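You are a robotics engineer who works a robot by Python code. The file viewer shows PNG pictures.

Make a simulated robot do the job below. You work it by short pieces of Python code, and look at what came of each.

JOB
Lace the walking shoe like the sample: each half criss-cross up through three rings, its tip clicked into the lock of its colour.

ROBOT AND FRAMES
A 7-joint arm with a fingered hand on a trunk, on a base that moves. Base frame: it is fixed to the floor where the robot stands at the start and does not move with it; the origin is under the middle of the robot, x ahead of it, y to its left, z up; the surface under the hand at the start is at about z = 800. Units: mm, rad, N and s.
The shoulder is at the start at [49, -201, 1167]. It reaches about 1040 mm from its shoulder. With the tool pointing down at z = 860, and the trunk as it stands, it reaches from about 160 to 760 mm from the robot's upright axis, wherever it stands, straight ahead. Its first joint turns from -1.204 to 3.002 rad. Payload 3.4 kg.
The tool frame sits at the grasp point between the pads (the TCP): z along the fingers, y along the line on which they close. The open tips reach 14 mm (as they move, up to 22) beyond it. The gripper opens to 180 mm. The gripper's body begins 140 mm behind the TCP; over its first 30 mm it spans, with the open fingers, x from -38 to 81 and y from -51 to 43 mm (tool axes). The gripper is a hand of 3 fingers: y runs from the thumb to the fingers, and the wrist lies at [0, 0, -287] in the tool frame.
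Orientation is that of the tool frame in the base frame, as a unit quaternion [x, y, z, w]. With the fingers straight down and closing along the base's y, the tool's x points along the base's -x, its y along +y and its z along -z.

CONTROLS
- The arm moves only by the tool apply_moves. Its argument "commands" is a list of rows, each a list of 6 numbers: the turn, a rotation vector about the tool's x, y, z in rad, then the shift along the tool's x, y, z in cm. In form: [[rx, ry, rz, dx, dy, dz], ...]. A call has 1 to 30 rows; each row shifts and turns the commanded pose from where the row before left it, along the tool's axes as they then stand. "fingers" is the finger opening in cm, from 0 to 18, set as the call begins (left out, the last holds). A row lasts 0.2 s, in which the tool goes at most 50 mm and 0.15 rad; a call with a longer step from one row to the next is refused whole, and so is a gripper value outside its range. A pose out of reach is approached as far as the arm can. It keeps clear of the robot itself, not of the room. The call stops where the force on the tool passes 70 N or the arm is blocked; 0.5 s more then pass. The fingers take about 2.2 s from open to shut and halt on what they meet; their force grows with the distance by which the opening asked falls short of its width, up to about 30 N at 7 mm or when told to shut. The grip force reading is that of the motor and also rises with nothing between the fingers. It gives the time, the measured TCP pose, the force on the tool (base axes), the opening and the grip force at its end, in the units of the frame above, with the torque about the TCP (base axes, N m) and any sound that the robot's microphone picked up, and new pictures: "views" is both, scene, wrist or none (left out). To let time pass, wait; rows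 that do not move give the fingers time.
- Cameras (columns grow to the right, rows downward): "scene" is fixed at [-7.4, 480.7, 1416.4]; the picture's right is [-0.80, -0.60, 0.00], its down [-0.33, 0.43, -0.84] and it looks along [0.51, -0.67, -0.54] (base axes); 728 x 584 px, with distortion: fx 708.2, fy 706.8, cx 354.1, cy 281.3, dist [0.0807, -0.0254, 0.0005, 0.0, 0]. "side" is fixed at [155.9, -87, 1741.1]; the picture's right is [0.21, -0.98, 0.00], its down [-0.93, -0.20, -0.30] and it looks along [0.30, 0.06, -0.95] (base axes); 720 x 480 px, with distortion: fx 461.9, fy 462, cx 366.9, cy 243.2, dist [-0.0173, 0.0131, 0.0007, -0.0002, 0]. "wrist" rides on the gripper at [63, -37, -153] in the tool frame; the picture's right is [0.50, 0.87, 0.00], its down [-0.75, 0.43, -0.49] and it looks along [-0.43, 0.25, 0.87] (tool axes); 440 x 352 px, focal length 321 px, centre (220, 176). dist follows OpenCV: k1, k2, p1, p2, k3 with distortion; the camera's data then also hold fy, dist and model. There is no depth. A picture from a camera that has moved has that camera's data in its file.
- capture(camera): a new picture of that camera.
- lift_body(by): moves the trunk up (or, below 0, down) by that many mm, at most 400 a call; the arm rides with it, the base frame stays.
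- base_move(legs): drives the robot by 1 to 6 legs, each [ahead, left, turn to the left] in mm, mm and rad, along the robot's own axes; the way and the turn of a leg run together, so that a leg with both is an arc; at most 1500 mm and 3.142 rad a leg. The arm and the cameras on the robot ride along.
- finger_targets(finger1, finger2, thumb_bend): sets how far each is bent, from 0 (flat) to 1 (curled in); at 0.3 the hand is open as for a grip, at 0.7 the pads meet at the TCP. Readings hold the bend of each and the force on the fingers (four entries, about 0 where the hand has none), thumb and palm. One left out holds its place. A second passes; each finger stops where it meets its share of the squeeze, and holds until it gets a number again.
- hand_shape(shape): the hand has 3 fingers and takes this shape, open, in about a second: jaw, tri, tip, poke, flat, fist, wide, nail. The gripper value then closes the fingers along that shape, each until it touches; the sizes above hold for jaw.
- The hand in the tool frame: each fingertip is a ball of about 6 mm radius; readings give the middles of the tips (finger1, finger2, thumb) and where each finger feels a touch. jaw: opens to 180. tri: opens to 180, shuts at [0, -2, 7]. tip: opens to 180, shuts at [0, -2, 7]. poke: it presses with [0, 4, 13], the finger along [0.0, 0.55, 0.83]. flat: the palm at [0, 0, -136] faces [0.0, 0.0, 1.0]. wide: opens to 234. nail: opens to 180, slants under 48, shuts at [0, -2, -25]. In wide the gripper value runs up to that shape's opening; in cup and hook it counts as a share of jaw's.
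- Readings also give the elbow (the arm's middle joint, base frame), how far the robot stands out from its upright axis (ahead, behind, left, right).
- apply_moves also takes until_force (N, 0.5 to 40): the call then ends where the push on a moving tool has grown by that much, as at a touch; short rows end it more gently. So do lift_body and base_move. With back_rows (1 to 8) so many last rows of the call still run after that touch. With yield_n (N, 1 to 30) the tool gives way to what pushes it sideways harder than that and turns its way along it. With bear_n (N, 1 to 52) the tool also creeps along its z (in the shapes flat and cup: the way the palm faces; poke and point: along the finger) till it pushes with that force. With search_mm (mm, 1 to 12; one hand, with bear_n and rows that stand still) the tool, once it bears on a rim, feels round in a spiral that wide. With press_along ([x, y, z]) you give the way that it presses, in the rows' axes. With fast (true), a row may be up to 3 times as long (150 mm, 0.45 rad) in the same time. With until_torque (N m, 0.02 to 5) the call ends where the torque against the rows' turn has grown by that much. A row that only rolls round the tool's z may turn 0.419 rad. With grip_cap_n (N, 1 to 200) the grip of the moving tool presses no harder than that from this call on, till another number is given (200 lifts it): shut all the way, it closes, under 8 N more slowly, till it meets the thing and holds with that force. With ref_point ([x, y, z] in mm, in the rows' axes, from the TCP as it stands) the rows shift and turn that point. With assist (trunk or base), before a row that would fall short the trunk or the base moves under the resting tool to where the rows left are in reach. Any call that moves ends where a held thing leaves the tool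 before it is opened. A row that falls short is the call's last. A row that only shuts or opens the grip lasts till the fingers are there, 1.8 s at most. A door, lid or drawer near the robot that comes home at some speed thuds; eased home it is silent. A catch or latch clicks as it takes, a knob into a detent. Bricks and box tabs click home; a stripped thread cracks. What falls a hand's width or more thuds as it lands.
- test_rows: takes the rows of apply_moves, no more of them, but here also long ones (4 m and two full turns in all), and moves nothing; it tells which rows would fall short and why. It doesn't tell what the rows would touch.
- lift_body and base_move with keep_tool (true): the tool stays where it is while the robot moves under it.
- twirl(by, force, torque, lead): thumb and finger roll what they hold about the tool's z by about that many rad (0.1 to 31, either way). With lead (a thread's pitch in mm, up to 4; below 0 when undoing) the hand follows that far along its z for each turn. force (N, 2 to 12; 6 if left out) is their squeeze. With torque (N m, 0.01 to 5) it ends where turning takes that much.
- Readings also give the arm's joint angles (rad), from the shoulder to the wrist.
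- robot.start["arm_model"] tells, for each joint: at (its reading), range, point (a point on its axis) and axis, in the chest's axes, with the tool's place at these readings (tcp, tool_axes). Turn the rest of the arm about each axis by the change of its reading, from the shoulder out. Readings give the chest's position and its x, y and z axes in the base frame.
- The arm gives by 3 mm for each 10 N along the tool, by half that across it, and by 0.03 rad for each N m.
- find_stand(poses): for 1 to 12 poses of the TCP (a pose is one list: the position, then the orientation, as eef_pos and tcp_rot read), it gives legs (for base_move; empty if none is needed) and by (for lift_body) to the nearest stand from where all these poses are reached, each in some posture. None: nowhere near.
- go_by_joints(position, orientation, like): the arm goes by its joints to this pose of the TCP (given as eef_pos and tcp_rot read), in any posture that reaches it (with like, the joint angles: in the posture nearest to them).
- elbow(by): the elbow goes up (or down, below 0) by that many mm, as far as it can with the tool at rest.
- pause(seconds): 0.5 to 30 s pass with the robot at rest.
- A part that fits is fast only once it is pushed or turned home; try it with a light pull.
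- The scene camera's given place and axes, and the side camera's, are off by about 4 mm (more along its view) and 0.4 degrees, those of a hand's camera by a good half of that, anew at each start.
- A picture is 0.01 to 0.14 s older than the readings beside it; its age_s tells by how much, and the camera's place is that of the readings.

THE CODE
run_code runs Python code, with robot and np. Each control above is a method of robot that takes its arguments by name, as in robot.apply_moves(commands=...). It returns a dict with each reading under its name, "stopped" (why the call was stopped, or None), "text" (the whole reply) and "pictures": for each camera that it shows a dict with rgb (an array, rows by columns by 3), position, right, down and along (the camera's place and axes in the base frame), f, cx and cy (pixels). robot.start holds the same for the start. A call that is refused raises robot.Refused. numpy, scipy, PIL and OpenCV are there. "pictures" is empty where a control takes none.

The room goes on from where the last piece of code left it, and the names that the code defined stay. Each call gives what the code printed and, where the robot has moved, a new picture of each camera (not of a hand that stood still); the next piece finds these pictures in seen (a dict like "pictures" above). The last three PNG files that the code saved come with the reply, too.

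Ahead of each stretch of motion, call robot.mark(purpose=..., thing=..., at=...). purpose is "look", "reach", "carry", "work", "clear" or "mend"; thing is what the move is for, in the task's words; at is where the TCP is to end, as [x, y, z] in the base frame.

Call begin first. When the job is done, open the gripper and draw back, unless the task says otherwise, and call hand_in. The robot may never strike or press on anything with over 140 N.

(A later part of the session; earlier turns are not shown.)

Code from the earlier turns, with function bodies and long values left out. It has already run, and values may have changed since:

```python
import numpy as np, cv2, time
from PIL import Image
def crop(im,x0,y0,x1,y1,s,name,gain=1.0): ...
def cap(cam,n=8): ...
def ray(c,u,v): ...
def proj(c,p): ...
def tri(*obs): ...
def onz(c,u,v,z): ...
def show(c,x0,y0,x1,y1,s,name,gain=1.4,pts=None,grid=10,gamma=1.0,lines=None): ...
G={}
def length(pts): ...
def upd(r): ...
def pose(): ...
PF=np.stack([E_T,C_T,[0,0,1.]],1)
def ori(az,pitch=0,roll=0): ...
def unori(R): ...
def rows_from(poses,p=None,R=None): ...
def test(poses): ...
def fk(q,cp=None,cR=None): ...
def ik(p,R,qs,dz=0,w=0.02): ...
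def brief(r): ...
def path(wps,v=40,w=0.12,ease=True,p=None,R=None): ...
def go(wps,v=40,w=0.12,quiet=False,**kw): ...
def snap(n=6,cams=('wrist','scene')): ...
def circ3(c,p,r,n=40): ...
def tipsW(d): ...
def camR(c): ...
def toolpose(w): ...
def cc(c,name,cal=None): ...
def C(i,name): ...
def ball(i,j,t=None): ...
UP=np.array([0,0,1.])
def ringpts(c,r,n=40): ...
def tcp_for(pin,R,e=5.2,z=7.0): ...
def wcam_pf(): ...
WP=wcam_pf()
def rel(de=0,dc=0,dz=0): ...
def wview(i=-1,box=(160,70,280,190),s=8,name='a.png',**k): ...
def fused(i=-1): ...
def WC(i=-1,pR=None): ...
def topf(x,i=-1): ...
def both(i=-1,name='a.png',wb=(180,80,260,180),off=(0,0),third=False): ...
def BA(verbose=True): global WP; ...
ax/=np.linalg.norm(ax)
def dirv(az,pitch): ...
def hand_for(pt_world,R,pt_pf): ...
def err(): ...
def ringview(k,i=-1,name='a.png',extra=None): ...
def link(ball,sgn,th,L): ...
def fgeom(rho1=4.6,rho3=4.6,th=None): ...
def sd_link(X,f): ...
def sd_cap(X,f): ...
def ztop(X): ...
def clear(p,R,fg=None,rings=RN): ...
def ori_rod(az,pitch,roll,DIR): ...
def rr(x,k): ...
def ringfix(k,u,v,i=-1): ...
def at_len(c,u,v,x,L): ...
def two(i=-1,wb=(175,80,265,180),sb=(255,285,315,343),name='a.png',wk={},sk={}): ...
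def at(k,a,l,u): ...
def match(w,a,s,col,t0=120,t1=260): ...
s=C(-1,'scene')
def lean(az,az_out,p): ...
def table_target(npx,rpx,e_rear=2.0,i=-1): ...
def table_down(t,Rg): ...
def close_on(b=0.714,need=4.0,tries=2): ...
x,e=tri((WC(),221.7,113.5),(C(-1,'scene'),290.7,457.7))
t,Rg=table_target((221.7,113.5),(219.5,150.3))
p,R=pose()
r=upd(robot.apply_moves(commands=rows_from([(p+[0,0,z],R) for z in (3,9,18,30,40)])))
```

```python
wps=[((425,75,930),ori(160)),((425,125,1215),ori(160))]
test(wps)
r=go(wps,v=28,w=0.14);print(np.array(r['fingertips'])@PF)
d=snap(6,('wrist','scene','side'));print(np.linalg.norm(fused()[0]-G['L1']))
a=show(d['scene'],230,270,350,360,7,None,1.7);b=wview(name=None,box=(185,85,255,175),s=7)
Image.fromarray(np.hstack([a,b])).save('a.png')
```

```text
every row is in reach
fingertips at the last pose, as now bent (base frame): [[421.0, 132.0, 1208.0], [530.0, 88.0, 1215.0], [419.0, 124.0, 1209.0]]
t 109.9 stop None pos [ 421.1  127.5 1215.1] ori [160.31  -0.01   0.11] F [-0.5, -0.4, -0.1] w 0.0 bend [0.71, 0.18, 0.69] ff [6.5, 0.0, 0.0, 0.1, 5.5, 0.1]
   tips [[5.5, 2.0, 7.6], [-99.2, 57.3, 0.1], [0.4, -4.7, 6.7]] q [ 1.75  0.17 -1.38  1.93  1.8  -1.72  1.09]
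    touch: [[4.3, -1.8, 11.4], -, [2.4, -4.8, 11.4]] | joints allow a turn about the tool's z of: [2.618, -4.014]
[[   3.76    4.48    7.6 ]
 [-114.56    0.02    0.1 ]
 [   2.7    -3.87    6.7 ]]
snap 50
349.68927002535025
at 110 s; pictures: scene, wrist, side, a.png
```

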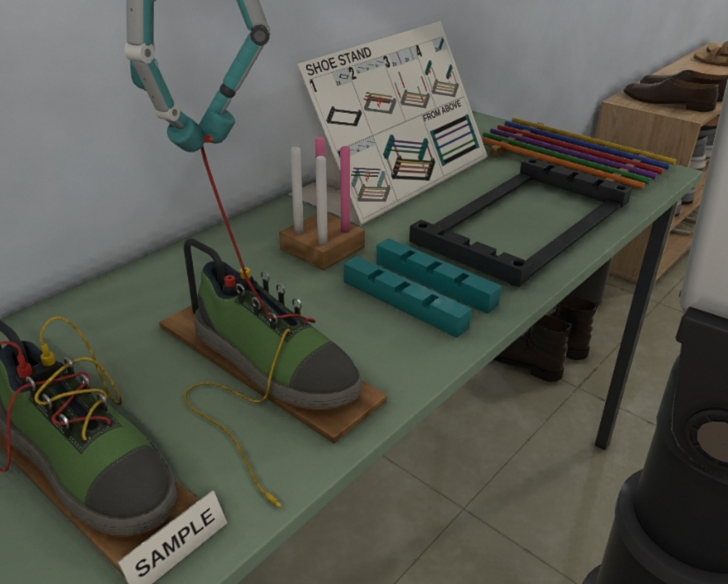

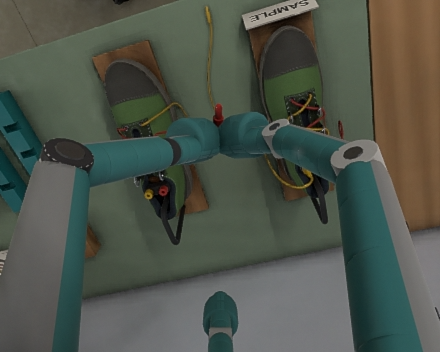

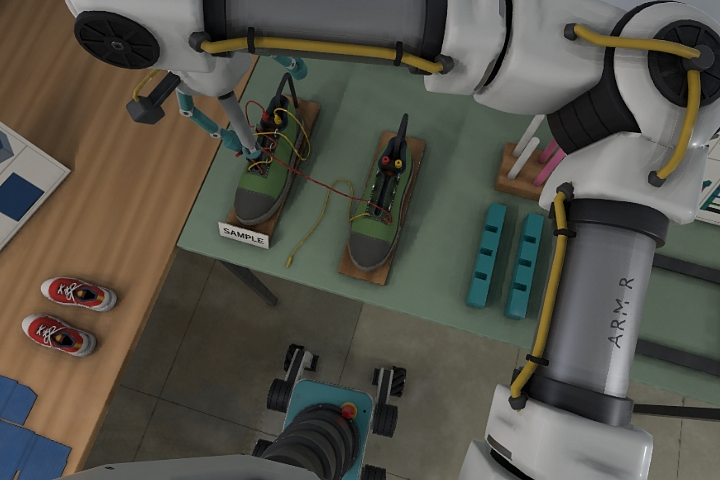

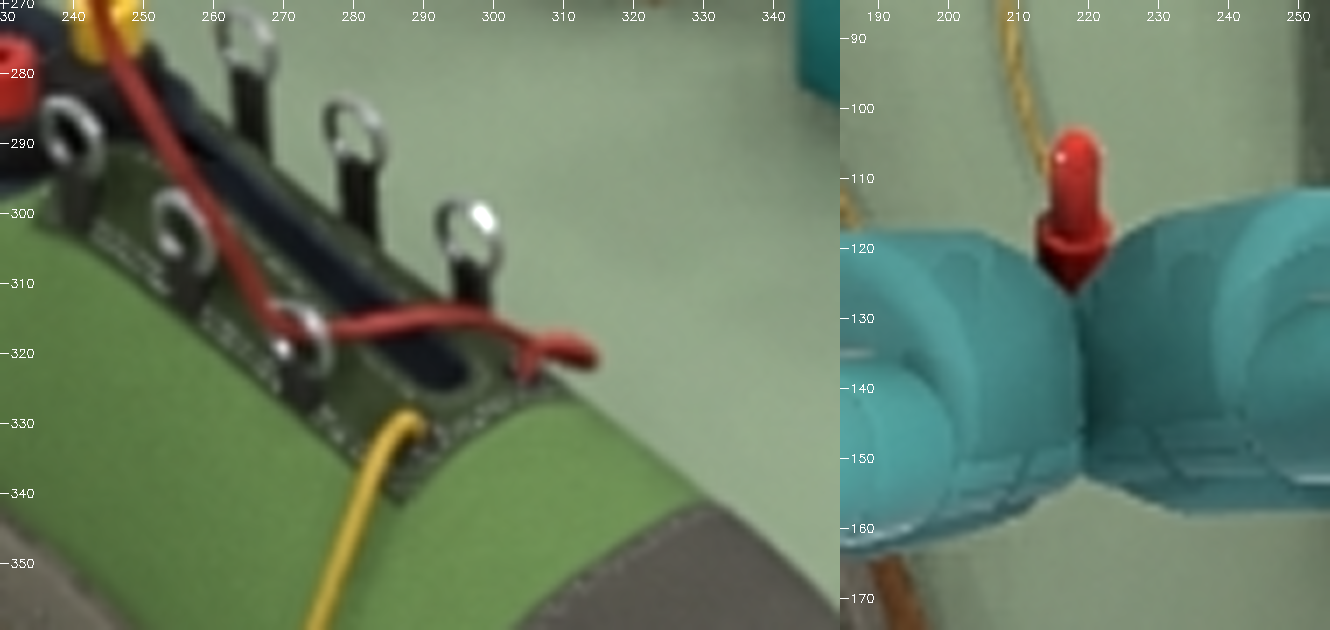

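```python
a0=show(d['side'],355,180,415,235,10,None,1.7)
p,R=pose();u=(p-G['L1']);u/=np.linalg.norm(u)
r=go([(p+36*u,R)],v=10);print(np.array(r['fingertips'])@PF)
d=snap(6,('wrist','scene','side'));print(np.linalg.norm(fused()[0]-G['L1']))
a=show(d['scene'],255,290,325,345,10,None,1.7);b=show(d['side'],355,180,415,235,10,None,1.7)
Image.fromarray(np.hstack([a0,b,a])).save('a.png')
```

```text
t 111.8 stop None pos [ 413.9  141.9 1246.1] ori [160.2    0.1    0.12] F [0.9, 0.2, 0.0] w 0.0 bend [0.71, 0.18, 0.69] ff [6.6, 0.0, 0.0, 0.1, 5.7, 0.0]
   tips [[5.5, 2.0, 7.6], [-99.2, 57.3, 0.1], [0.4, -4.7, 6.7]] q [ 1.79  0.12 -1.34  1.87  1.85 -1.75  1.1 ]
    touch: [[5.4, -2.0, 13.0], -, [2.2, -5.0, 11.3]] | joints allow a turn about the tool's z of: [2.618, -4.014]
[[   3.76    4.48    7.6 ]
 [-114.56    0.02    0.1 ]
 [   2.7    -3.87    6.7 ]]
snap 51
385.410104748616
at 112 s; pictures: scene, wrist, side, a.png
```

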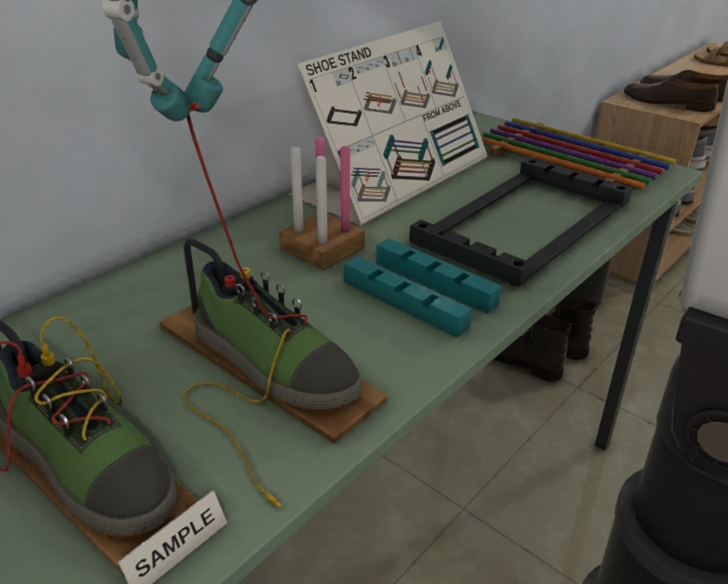

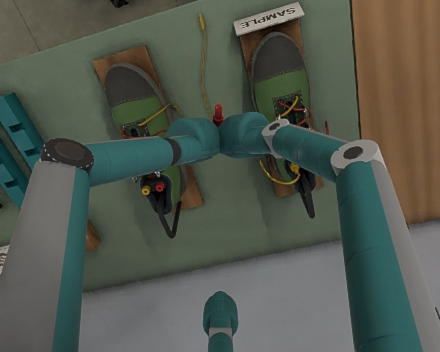

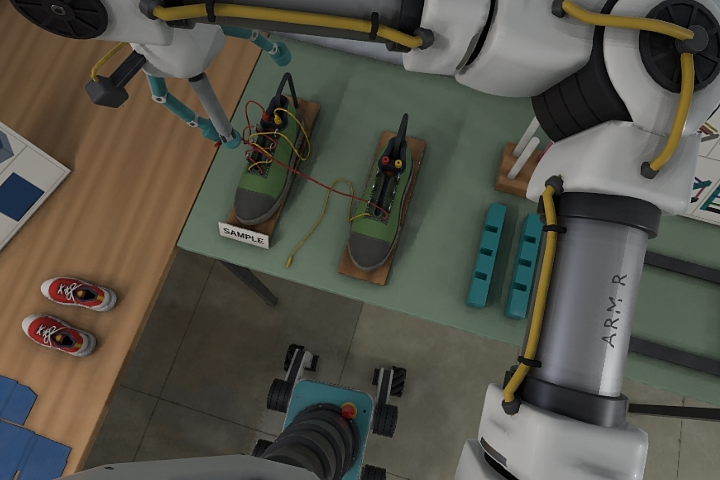

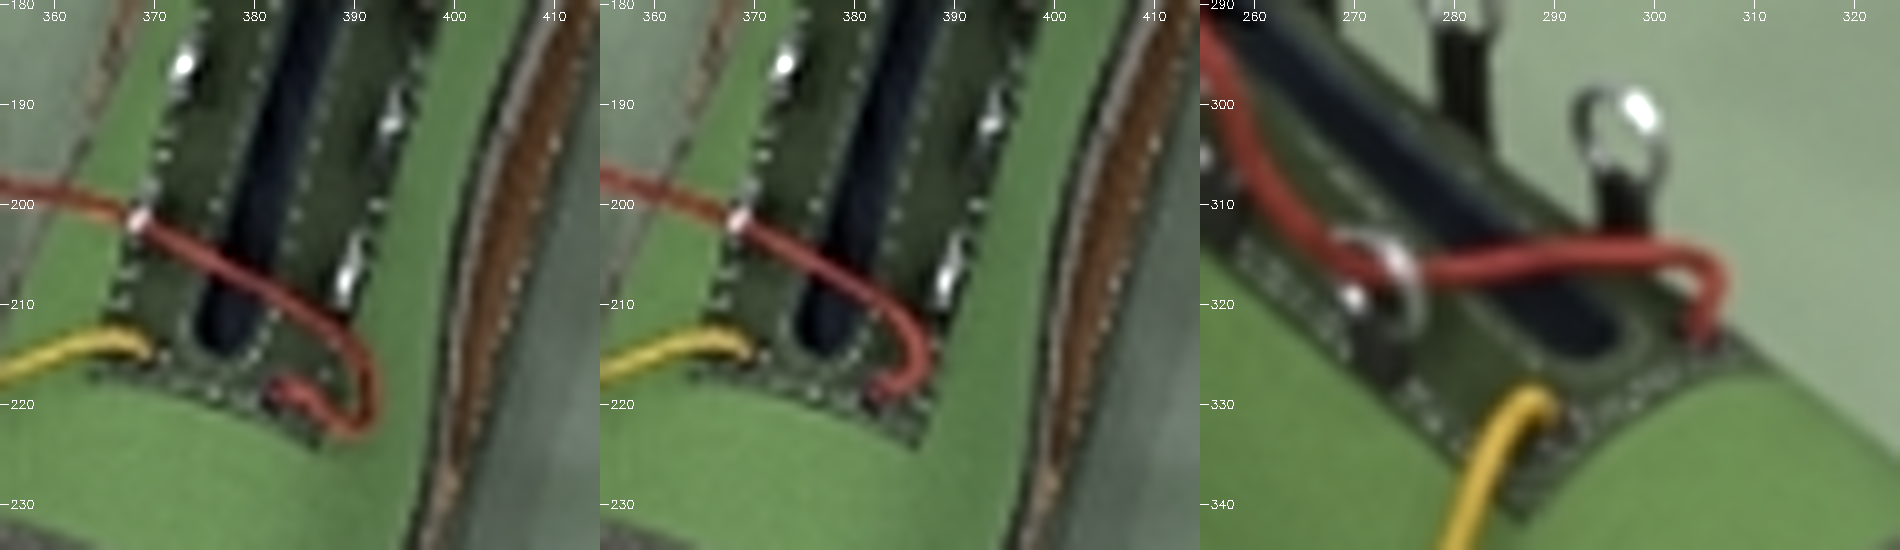

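```python
robot.mark(purpose='carry',thing='red lace tip to the second right ring',at=[515,-35,930])
wps=[((470,110,1090),ori(175)),((512,62,975),ori(195))]
test(wps+[((512,10,955),ori(260,10,8)),((512,-25,940),ori(282,19,18)),((520,-50,930),ori(282,19,18))])
r=go(wps,v=30,w=0.14);print(np.array(r['fingertips'])@PF)
d=snap(8,('wrist','scene'));both()
show(d['scene'],150,220,350,440,4,'b.png',1.6,grid=20);
```

```text
every row is in reach
fingertips at the last pose, as now bent (base frame): [[520.0, -51.0, 923.0], [499.0, 56.0, 968.0], [528.0, -50.0, 927.0]]
t 114.9 stop None pos [514.3  62.3 977.6] ori [194.94   0.11   0.04] F [-0.9, -1.0, 0.4] w 0.0 bend [0.71, 0.18, 0.69] ff [7.0, 0.1, 0.0, 0.0, 5.5, 0.1]
   tips [[5.1, 0.3, 7.4], [-99.2, 57.3, 0.1], [0.4, -4.7, 6.7]] q [ 1.43  0.3  -1.68  1.8   1.39 -1.46  0.21]
    touch: [[5.1, -1.8, 12.1], -, [3.3, -5.8, 11.5]] | joints allow a turn about the tool's z of: [2.793, -3.142]
[[   4.27    2.81    7.4 ]
 [-114.56    0.02    0.1 ]
 [   2.7    -3.87    6.7 ]]
snap 52
at 116 s; pictures: scene, wrist, side, a.png, b.png
```

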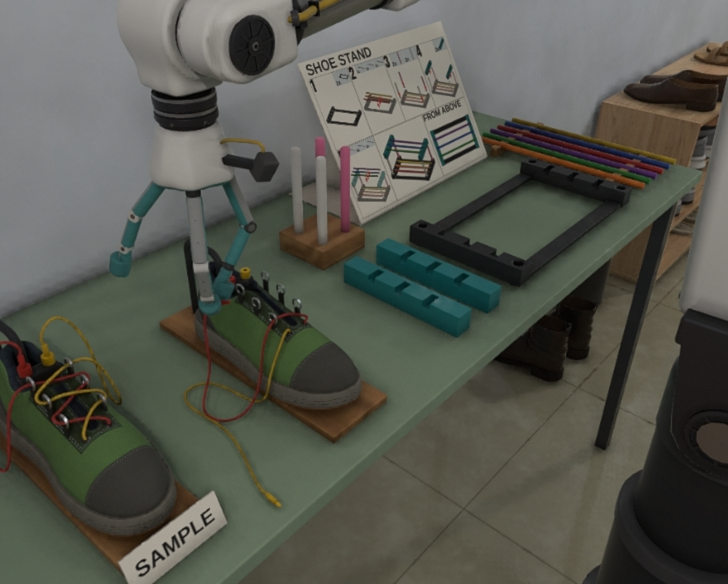

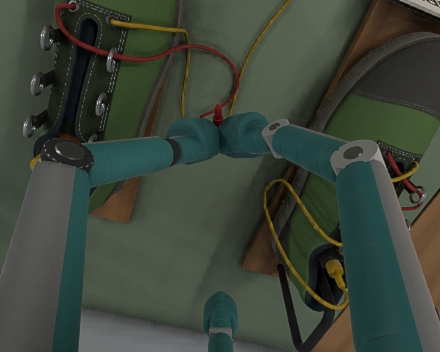

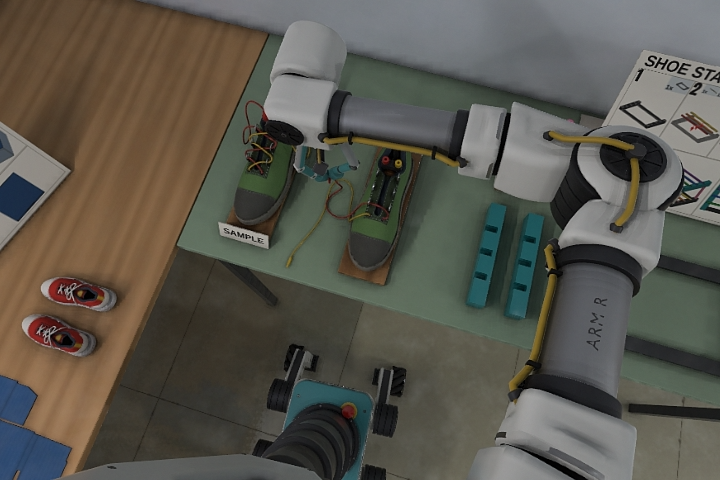

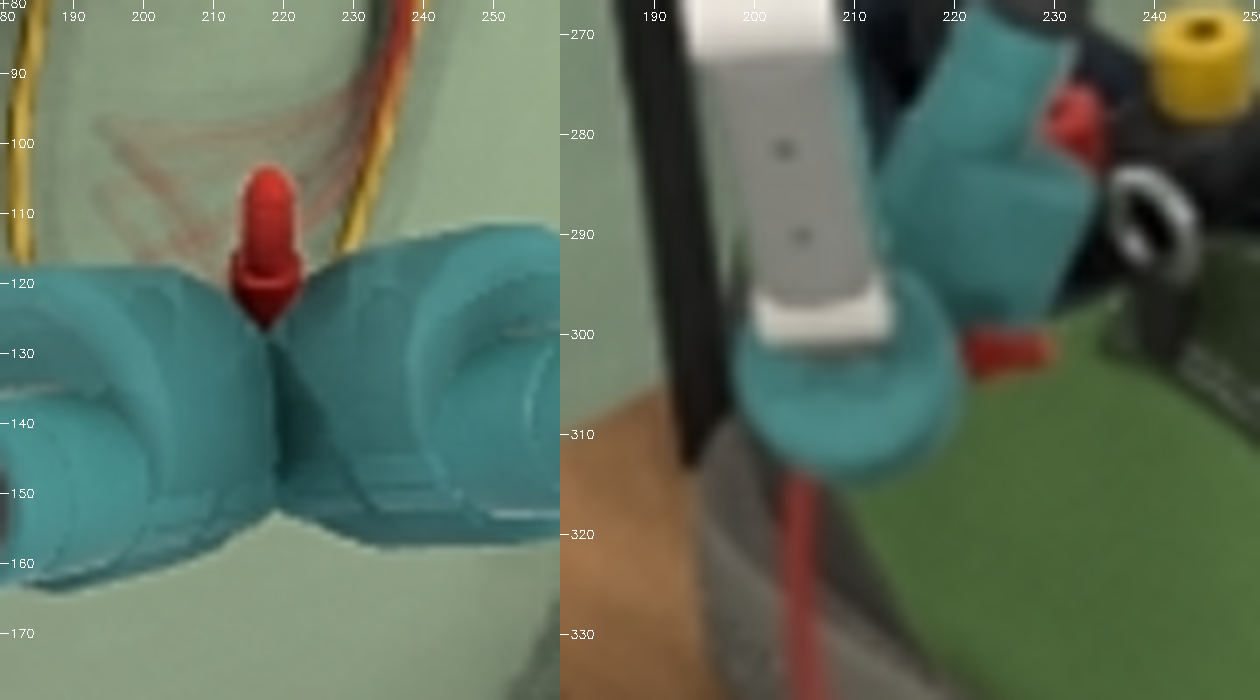

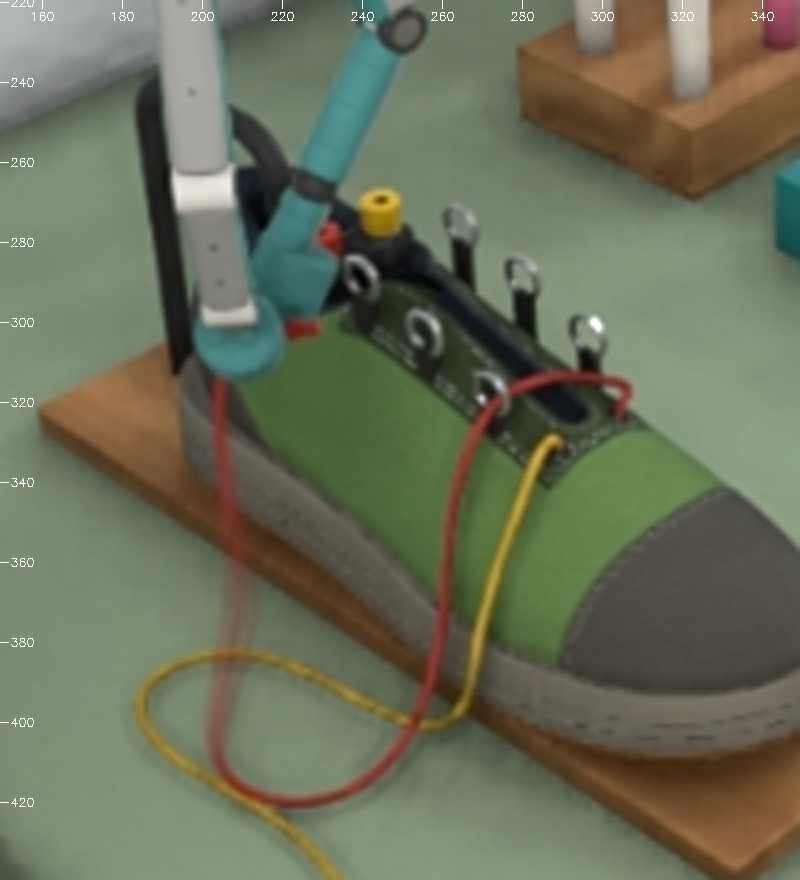

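```python
def meas_tip(nw,ns,sw=None,ss=None,i=-1):
    w=WC(i);s=C(i,'scene');n,e=tri((w,*nw),(s,*ns));n=topf(n,i);print('nose',n,e)
    if sw: 
        b,e=tri((w,*sw),(s,*ss));b=topf(b,i);print('step',b,e,np.linalg.norm(n-b),(n-b)/np.linalg.norm(n-b))
    return n
n=meas_tip((217.7,103.2),(229.8,301.6),(217.6,117.3),(222.3,302.3))
print(meas_tip((219,102),(289.8,426.7),i=49))
for z in (4,5,6,7): print(onz(WP,217.7,103.2,z))
```

```text
nose [26.44 -0.64  4.17] [0.2, 0.2]
step [17.24 -0.55  7.72] [0.4, 0.4] 9.859421699710307 [ 0.93 -0.01 -0.36]
nose [27.36 -0.64  4.45] [0.9, 0.9]
[27.36 -0.64  4.45]
[26.33 -0.57  4.  ]
[26.03 -0.58  5.  ]
[25.73 -0.59  6.  ]
[25.43 -0.59  7.  ]
at 116 s; pictures: none, as the robot has not moved
```

```python
NOSE=np.array([26.2,-0.6,4.6]);DIR=np.array([np.cos(np.radians(22)),0,-np.sin(np.radians(22))])
azr,pitr,rollr=281,2,17
Ri=ori_rod(azr,pitr,rollr,DIR);di=dirv(azr,pitr);print(unori(Ri))
E=err();k='R2'
pre=G[k]-6.5*di
wps=[((513,25,972),ori(245,6,5)),hand_for(at(k,-6,25,34),ori_rod(283,-2,14,DIR),NOSE),hand_for(at(k,-4,12,14),Ri,NOSE),hand_for(pre+[0,0,3]-1.5*di,Ri,NOSE),hand_for(pre,Ri,NOSE)]
for q in path(wps,14)[-7:]+[hand_for(G[k]+13*di,Ri,NOSE)]: print(q[0].round(),{a:b[0] for a,b in clear(*q).items()})
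test(wps)
r=go(wps,v=14,w=0.13)
d=snap(8,('wrist','scene','side'));ringview(k)
show(d['scene'],200,240,350,440,4,'b.png',1.6,grid=20);
```

```text
[287.83  22.98  18.5 ]
[511.   1. 966.] {'L1': 43.1, 'L2': 36.1, 'L3': 43.8, 'R1': 67.5, 'R2': 64.6, 'R3': 65.0, 'top': 57.1}
[511.  -5. 965.] {'L1': 39.7, 'L2': 32.8, 'L3': 41.2, 'R1': 60.6, 'R2': 59.5, 'R3': 60.9, 'top': 53.8}
[510. -11. 963.] {'L1': 36.9, 'L2': 30.0, 'L3': 39.1, 'R1': 54.1, 'R2': 53.1, 'R3': 57.0, 'top': 50.4}
[510. -17. 959.] {'L1': 31.9, 'L2': 24.7, 'L3': 35.2, 'R1': 45.4, 'R2': 44.6, 'R3': 50.2, 'top': 44.2}
[511. -25. 948.] {'L1': 22.7, 'L2': 14.4, 'L3': 28.2, 'R1': 31.1, 'R2': 32.0, 'R3': 36.7, 'top': 31.8}
[512. -32. 936.] {'L1': 15.9, 'L2': 7.0, 'L3': 23.4, 'R1': 17.3, 'R2': 20.6, 'R3': 23.7, 'top': 19.0}
[513. -34. 930.] {'L1': 14.3, 'L2': 6.5, 'L3': 22.5, 'R1': 10.6, 'R2': 15.8, 'R3': 17.4, 'top': 12.5}
[517. -54. 929.] {'L1': 31.5, 'L2': 24.8, 'L3': 32.4, 'R1': 9.0, 'R2': 0.2, 'R3': 9.1, 'top': 11.9}
every row is in reach
fingertips at the last pose, as now bent (base frame): [[512.0, -36.0, 920.0], [480.0, 65.0, 973.0], [518.0, -34.0, 924.0]]
t 120.5 stop None pos [512.  -35.  928.5] ori [287.92  22.9   18.59] F [-0.1, -0.5, 0.5] w 0.0 bend [0.71, 0.18, 0.69] ff [7.1, 0.1, 0.0, 0.0, 5.9, 0.0]
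   tips [[5.1, 0.3, 7.4], [-99.2, 57.3, 0.1], [0.4, -4.7, 6.7]] q [ 1.33  0.84 -1.88  2.1   1.03 -0.75 -1.44]
    touch: [[5.5, -1.8, 12.5], -, [2.4, -4.9, 11.1]] | joints allow a turn about the tool's z of: [5.76, -2.094]
snap 53
nose rel ring (ax,lat,up) [-2.74  6.09 -1.79] ring px [214.24  94.5 ]
at 121 s; pictures: scene, wrist, side, a.png, b.png
```

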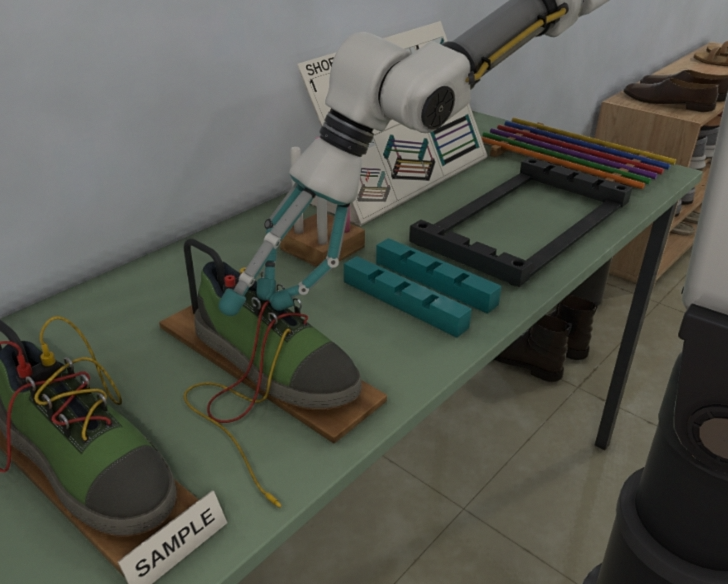

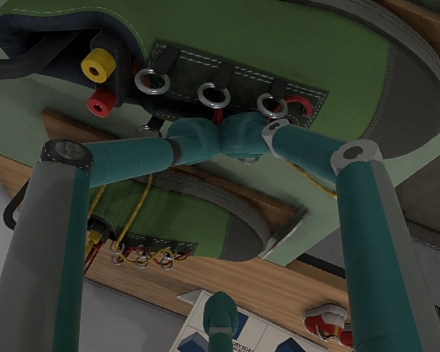

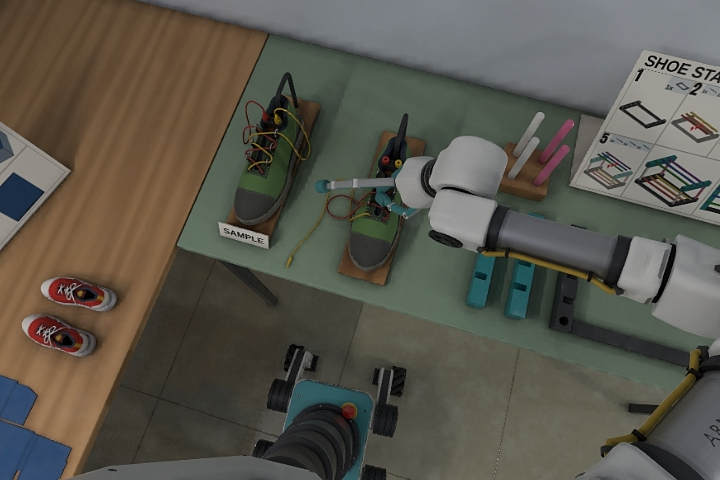

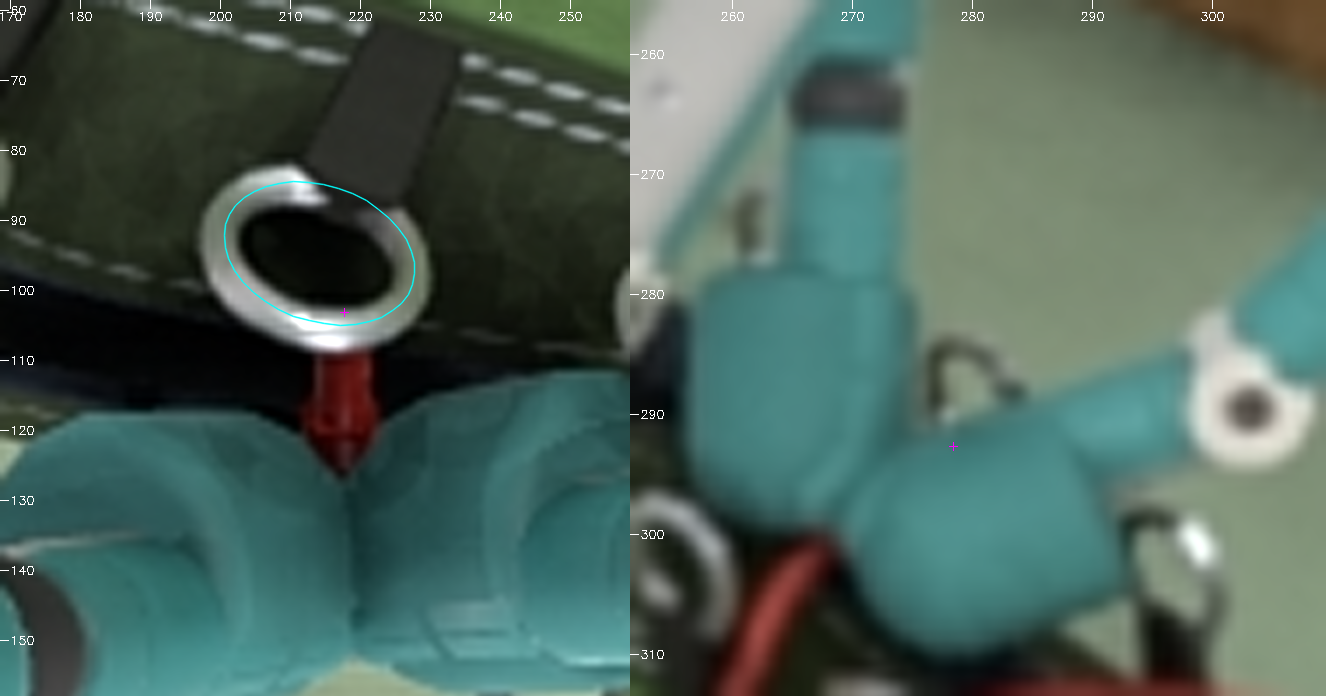

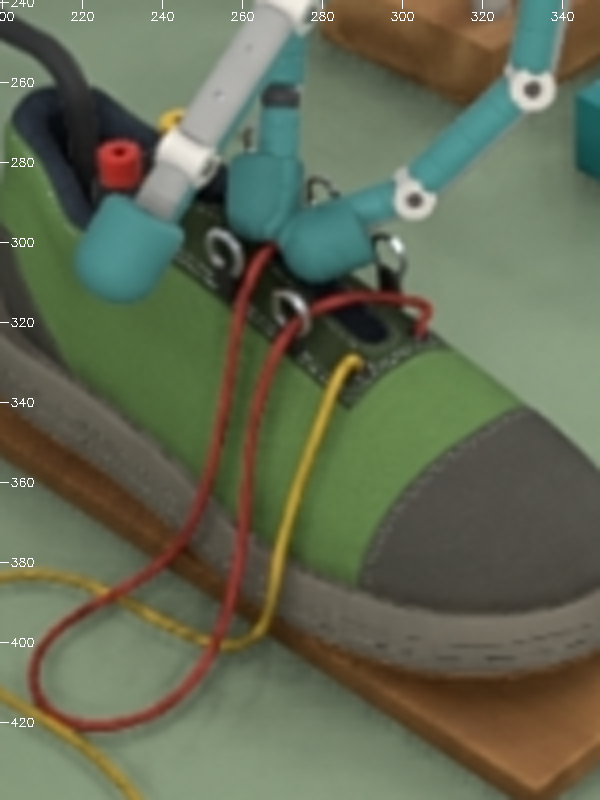

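```python
from scipy.ndimage import map_coordinates, gaussian_filter
from scipy.optimize import minimize
def fit_rings(keys,i=-1,Rr=6.85,rw=1.25,verbose=True):
    w=WC(i);im=gaussian_filter(np.log(w['rgb']+12),(0.5,0.5,0));t=np.linspace(0,2*np.pi,60,endpoint=False)
    t=t[np.abs(t-1.5*np.pi)>0.7]
    teal=(w['rgb'][...,1]-w['rgb'][...,0]>14)&(w['rgb'][...,2]-w['rgb'][...,0]>14);teal=cv2.dilate(teal.astype(np.uint8),np.ones((5,5)))
    def score(dx):
        tot=0
        for k in keys:
            c=G[k]+dx;P3=c+Rr*(np.outer(np.cos(t),ax)+np.outer(np.sin(t),UP));T3=np.outer(-np.sin(t),ax)+np.outer(np.cos(t),UP)
            V=P3-w['position'];N=np.cross(T3,V);N/=np.linalg.norm(N,axis=1)[:,None]
            for sg in (1,-1):
                a=proj(w,P3+sg*(rw-0.35)*N);b=proj(w,P3+sg*(rw+0.35)*N)
                ok=map_coordinates(teal,b.T[::-1],order=0,cval=1)==0
                g=np.stack([map_coordinates(im[...,j],a.T[::-1],order=1)-map_coordinates(im[...,j],b.T[::-1],order=1) for j in range(3)],1)
                tot+=(np.minimum(np.abs(g).mean(1),0.6)*ok).sum()
        return -tot
    M=camR(w);best=min(((score(M@np.array([a,b,0.])),a,b) for a in np.arange(-3,3.1,.5) for b in np.arange(-3,3.1,.5)))
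    s=minimize(lambda x:score(M@x)+(x[2]/1.5)**2*0.7,[best[1],best[2],0],method='Nelder-Mead',options=dict(xatol=.02,fatol=.01,initial_simplex=np.array([best[1],best[2],0])+np.vstack([np.zeros(3),np.diag([.4,.4,1.2])])))
    dx=M@s.x
    if verbose: print('rings seen shifted by (cam)',s.x,'world',dx,'score',round(-s.fun,1))
    return dx
def fixed_pose(keys,i=-1):
    dx=fit_rings(keys,i);p,R=fused(i);return p-dx,R
def aimview(k,pR,i=-1,name='a.png',keys=None,pts=None,box=None):
    w=WC(i,pR);u,v=proj(w,G[k]);n=pR[0]+pR[1]@PF@NOSE
    L=[proj(w,ringpts(G[j],6.85)) for j in (keys or [k])]
    show(w,*(box or (u-85,v-35,u+85,v+55)),7,name,2.0,lines=L,pts=proj(w,n if pts is None else pts),gamma=0.85)
    print('nose rel ring',rr(n,k))
pR=fixed_pose(['R1','R2','R3']);aimview('R2',pR,keys=['R1','R2','R3'])
```

```text
rings seen shifted by (cam) [-0.31  0.04  1.18] world [ 0.31  1.05 -0.55] score 149.5
nose rel ring [-2.97  5.02 -1.24]
at 121 s; pictures: a.png
```

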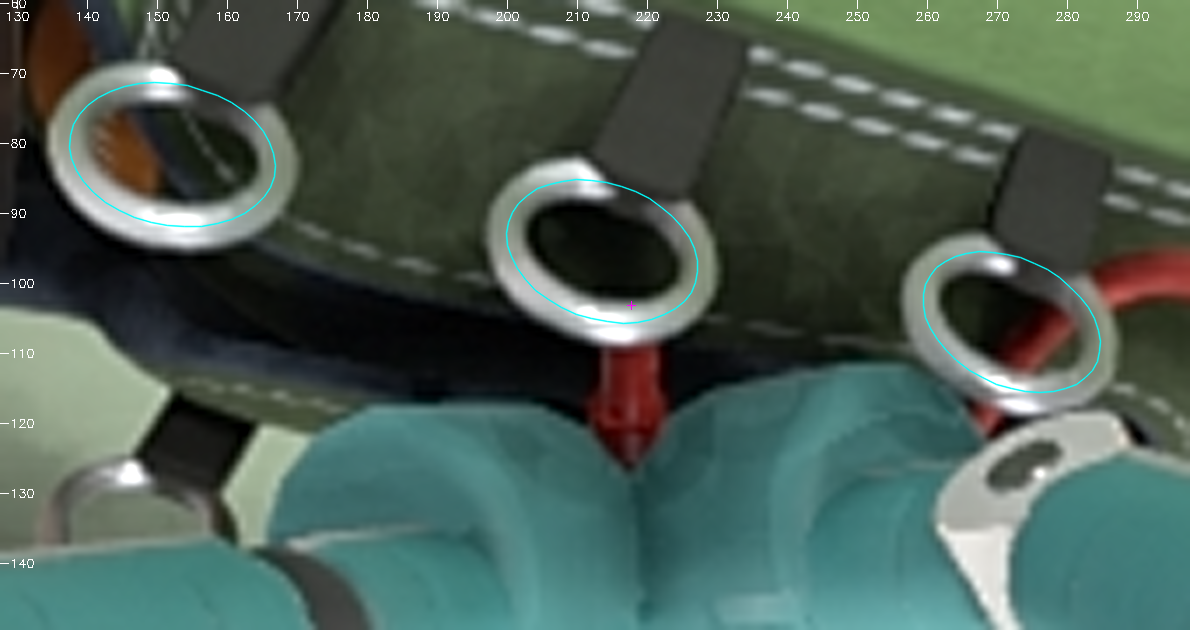

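```python
robot.mark(purpose='work',thing='red lace tip through the second right ring',at=[517,-55,929])
def nose_moves(k,pR,ss,di,Rn=None,off=(0,0,0)):
    "poses (in read terms) that put the nose at these depths on the ring's line"
    p,R=pose();n=pR[0]+pR[1]@PF@NOSE;E=n-(p+R@PF@NOSE)
    return [hand_for(at(k,*off)+s*di-E,R if Rn is None else Rn,NOSE) for s in ss]
r=upd(robot.apply_moves(commands=rows_from(nose_moves('R2',pR,[-4,-1.5,1.5,4.5,6.5],di)),until_force=2.5));brief(r)
d=snap(6,('wrist',));pR=fixed_pose(['R1','R2','R3']);aimview('R2',pR,keys=['R1','R3'])
```

```text
t 122.7 stop None pos [515.1 -46.1 930.4] ori [287.92  22.9   18.59] F [-0.2, -0.5, 0.0] w 0.0 bend [0.71, 0.18, 0.69] ff [7.0, 0.1, 0.0, 0.0, 5.9, 0.0]
   tips [[5.1, 0.3, 7.4], [-99.2, 57.3, 0.1], [0.4, -4.7, 6.7]] q [ 1.34  0.86 -1.88  2.1   1.06 -0.74 -1.47]
    touch: [[5.0, -2.0, 12.5], -, [3.0, -5.0, 11.3]] | joints allow a turn about the tool's z of: [5.76, -1.92]
snap 54
rings seen shifted by (cam) [-0.14 -0.69 -0.45] world [ 0.35 -0.72 -0.23] score 113.6
nose rel ring [ 1.47 -4.43  0.18]
at 123 s; pictures: scene, wrist, side, a.png
```

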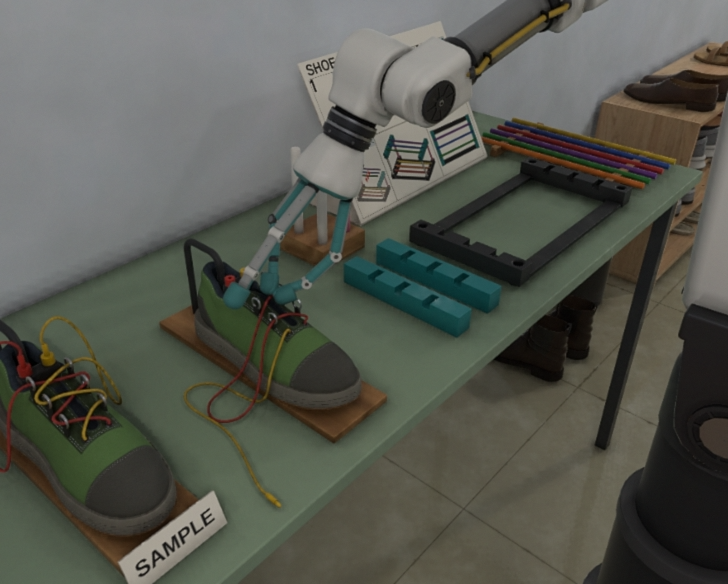

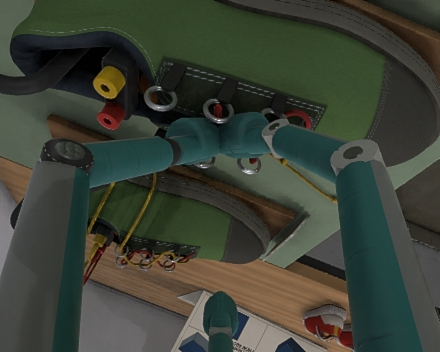

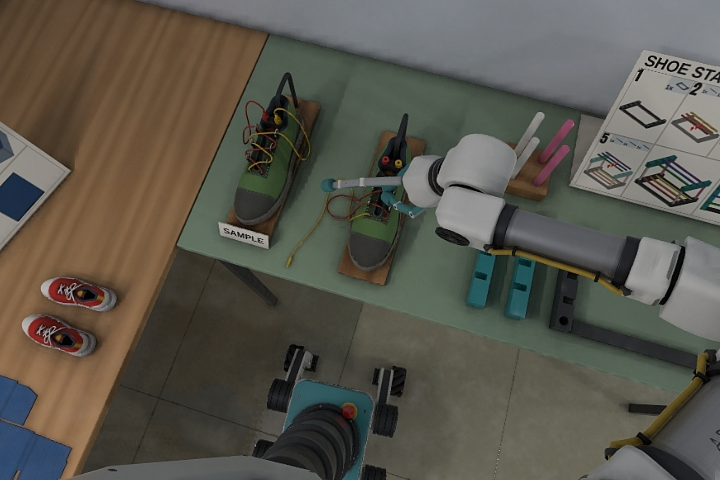

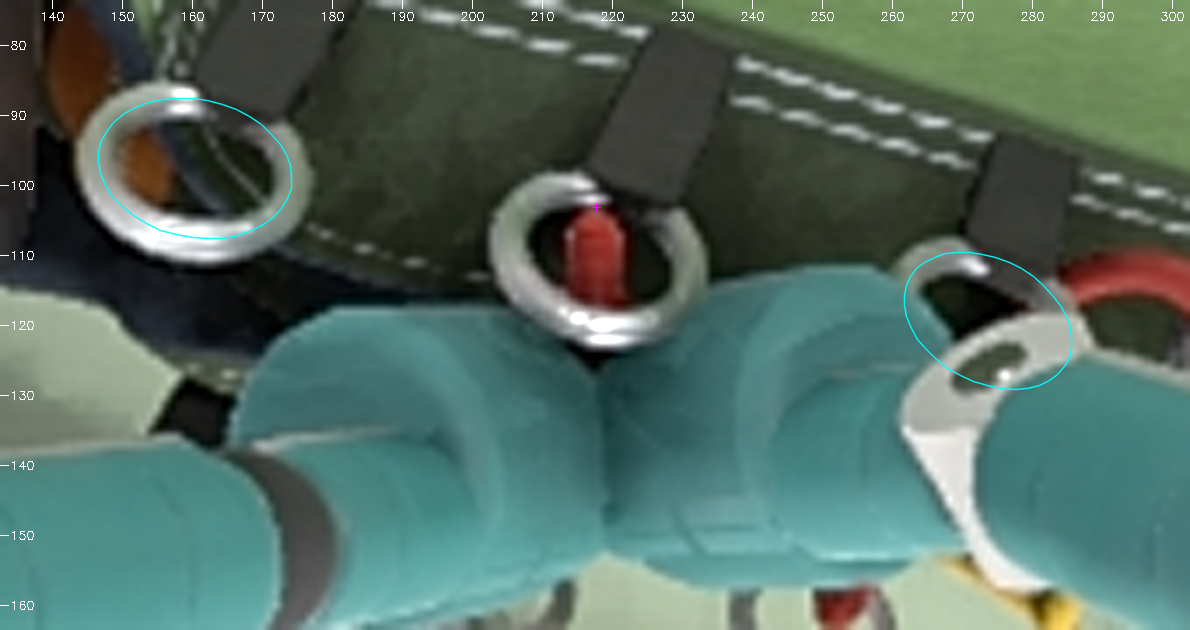

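```python
import inspect
names=['pose','upd','brief','ori','unori','ori_rod','lean','dirv','hand_for','at','rr','rows_from','path','go','test','rel','snap','fused','err','WC','C','proj','ray','tri','onz','at_len','match','topf','show','wview','both','two','ringview','ringfix','fit_rings','fixed_pose','aimview','nose_moves','meas_tip','table_target','table_down','close_on','clear','fgeom','ztop','BA']
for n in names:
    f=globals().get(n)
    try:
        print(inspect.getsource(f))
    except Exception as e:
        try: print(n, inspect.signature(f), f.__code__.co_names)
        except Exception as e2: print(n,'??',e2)
```

```text
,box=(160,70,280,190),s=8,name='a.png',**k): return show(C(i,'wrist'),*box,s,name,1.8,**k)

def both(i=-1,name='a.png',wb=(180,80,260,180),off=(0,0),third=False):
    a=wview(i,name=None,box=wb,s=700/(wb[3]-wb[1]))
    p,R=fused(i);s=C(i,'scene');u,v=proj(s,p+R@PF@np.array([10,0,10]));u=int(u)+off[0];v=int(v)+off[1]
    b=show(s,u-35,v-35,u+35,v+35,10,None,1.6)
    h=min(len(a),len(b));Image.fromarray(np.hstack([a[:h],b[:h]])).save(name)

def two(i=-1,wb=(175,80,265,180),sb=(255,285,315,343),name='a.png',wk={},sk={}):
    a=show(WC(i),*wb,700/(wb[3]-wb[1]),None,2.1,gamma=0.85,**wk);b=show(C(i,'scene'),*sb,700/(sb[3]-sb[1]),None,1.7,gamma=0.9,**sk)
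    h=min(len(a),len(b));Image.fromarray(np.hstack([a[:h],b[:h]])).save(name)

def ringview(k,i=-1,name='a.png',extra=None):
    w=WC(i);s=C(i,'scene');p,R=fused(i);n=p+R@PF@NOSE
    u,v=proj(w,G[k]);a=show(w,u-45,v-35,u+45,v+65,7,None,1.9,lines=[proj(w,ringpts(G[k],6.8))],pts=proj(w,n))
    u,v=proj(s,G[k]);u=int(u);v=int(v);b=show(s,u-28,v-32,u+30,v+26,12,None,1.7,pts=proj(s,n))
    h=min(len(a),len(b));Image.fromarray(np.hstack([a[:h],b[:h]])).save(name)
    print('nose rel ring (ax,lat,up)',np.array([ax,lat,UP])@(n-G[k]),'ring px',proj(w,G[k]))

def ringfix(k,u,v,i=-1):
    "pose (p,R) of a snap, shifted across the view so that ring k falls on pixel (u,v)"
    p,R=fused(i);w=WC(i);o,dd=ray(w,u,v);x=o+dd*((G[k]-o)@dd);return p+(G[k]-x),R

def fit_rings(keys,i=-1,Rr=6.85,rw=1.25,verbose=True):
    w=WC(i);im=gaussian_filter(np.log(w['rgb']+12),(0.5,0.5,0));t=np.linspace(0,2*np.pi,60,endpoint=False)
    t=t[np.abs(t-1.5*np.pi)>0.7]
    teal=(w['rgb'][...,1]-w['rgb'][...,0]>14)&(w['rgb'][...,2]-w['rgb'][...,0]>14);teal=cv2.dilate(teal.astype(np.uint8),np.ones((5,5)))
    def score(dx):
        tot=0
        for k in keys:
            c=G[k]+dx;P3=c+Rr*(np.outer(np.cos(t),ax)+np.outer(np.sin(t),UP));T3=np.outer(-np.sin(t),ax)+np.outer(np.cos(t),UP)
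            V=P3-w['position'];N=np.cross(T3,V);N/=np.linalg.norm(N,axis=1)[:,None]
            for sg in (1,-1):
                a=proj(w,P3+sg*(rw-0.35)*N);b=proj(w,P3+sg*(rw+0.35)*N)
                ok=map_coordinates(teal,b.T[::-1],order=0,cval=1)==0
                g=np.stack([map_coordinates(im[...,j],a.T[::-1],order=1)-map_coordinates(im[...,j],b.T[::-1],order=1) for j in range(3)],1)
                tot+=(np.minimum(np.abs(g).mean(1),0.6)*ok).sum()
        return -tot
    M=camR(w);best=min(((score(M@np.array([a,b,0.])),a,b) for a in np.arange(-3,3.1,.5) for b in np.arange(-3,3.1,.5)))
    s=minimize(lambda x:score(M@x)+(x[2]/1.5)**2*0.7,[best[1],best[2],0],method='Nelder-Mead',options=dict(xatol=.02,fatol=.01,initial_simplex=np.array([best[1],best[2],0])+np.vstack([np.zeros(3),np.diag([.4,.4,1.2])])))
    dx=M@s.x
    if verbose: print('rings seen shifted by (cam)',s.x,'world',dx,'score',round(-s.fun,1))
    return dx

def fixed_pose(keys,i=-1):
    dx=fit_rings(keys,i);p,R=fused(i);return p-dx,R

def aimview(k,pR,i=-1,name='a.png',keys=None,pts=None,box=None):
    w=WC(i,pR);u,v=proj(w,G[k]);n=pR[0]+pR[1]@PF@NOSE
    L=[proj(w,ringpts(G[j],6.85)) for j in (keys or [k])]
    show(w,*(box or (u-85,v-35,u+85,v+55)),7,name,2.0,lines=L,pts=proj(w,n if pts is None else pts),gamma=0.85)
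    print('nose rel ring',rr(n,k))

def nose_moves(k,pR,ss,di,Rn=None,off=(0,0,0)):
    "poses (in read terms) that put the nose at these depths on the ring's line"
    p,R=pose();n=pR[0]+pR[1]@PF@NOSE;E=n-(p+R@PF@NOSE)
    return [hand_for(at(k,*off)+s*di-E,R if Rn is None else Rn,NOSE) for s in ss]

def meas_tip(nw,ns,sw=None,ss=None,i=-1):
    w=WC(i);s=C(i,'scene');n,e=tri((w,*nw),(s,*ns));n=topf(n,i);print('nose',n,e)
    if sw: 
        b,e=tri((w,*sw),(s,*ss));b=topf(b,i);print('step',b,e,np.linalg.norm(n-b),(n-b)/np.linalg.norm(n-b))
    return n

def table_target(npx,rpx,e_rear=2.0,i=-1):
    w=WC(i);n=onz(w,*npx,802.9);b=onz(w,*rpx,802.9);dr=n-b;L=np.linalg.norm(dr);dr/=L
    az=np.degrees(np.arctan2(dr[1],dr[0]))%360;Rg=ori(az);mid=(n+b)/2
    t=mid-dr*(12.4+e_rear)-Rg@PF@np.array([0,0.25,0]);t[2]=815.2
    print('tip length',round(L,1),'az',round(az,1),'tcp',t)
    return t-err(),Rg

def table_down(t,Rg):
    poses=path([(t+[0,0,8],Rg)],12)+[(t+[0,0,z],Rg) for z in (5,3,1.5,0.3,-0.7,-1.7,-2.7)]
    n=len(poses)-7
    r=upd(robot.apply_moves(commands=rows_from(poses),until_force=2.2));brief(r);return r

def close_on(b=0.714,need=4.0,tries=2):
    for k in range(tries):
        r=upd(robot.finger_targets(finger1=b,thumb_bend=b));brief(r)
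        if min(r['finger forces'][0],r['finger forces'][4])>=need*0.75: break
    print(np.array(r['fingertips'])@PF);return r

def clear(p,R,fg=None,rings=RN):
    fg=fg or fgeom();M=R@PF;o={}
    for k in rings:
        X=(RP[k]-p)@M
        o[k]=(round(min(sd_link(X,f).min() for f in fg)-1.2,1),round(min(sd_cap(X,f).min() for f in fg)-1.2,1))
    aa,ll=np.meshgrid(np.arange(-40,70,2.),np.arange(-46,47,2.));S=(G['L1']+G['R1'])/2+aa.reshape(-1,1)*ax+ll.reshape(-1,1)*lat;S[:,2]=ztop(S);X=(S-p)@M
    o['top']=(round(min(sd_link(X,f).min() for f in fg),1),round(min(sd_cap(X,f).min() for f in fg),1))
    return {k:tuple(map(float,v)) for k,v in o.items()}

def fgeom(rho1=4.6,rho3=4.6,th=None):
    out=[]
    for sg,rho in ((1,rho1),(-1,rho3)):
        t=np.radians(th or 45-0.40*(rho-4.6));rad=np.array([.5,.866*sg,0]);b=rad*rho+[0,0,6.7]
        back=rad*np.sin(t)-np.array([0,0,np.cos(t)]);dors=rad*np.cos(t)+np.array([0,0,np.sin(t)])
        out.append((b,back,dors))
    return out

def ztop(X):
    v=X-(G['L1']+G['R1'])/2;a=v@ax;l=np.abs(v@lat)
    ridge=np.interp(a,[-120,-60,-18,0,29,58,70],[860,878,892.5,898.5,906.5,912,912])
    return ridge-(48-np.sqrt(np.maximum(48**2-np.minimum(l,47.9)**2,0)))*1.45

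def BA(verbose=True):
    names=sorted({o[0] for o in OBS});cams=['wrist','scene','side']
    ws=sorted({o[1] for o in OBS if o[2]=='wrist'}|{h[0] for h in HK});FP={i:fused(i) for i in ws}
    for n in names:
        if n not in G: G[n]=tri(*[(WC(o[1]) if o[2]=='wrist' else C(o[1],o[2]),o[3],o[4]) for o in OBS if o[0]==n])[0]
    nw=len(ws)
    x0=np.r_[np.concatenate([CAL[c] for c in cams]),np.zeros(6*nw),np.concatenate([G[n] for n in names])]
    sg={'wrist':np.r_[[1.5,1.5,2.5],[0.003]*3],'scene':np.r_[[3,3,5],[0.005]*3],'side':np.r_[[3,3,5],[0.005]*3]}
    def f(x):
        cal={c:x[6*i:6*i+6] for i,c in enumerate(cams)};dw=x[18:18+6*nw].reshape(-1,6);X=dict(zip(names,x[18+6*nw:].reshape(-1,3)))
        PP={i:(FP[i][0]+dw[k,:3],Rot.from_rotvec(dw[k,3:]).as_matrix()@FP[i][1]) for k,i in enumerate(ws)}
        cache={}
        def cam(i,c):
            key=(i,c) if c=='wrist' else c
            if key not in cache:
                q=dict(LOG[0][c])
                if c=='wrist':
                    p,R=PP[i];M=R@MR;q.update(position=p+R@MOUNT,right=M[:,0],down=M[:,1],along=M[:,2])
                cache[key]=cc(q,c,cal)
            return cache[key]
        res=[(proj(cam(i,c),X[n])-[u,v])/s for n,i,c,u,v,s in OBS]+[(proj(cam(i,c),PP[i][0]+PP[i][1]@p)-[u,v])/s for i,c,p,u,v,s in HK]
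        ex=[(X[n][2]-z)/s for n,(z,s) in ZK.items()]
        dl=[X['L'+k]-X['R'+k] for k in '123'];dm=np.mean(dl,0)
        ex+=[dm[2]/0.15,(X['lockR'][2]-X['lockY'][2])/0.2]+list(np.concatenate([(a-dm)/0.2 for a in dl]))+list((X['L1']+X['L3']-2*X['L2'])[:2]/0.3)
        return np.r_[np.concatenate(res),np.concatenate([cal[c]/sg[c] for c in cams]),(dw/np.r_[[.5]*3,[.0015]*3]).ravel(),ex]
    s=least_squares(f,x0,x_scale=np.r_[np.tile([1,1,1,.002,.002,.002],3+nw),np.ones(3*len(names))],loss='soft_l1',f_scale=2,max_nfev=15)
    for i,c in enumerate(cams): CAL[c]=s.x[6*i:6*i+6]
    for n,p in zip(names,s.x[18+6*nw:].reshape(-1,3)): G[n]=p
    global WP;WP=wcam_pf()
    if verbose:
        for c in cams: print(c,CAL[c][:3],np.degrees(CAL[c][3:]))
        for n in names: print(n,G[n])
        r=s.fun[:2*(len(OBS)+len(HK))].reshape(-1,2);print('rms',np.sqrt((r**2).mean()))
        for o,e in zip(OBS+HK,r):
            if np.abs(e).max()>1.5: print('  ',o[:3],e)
at 123 s; pictures: none, as the robot has not moved
```

```python
aimview('R2',pR,keys=['R1','R2','R3'],name='a.png')
s=C(-1,'scene');show(s,200,230,400,400,5,'b.png',1.5)
s=C(-1,'side');Image.fromarray(np.clip(s['rgb'],0,255).astype(np.uint8)).resize((1080,720)).save('c.png')
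print(pose()[0],unori(pose()[1]))
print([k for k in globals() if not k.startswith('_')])
```

```text
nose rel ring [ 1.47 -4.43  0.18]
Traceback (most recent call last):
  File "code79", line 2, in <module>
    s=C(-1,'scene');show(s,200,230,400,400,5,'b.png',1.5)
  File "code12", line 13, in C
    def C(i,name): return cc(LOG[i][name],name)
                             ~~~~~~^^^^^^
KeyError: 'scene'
at 123 s; pictures: a.png
```

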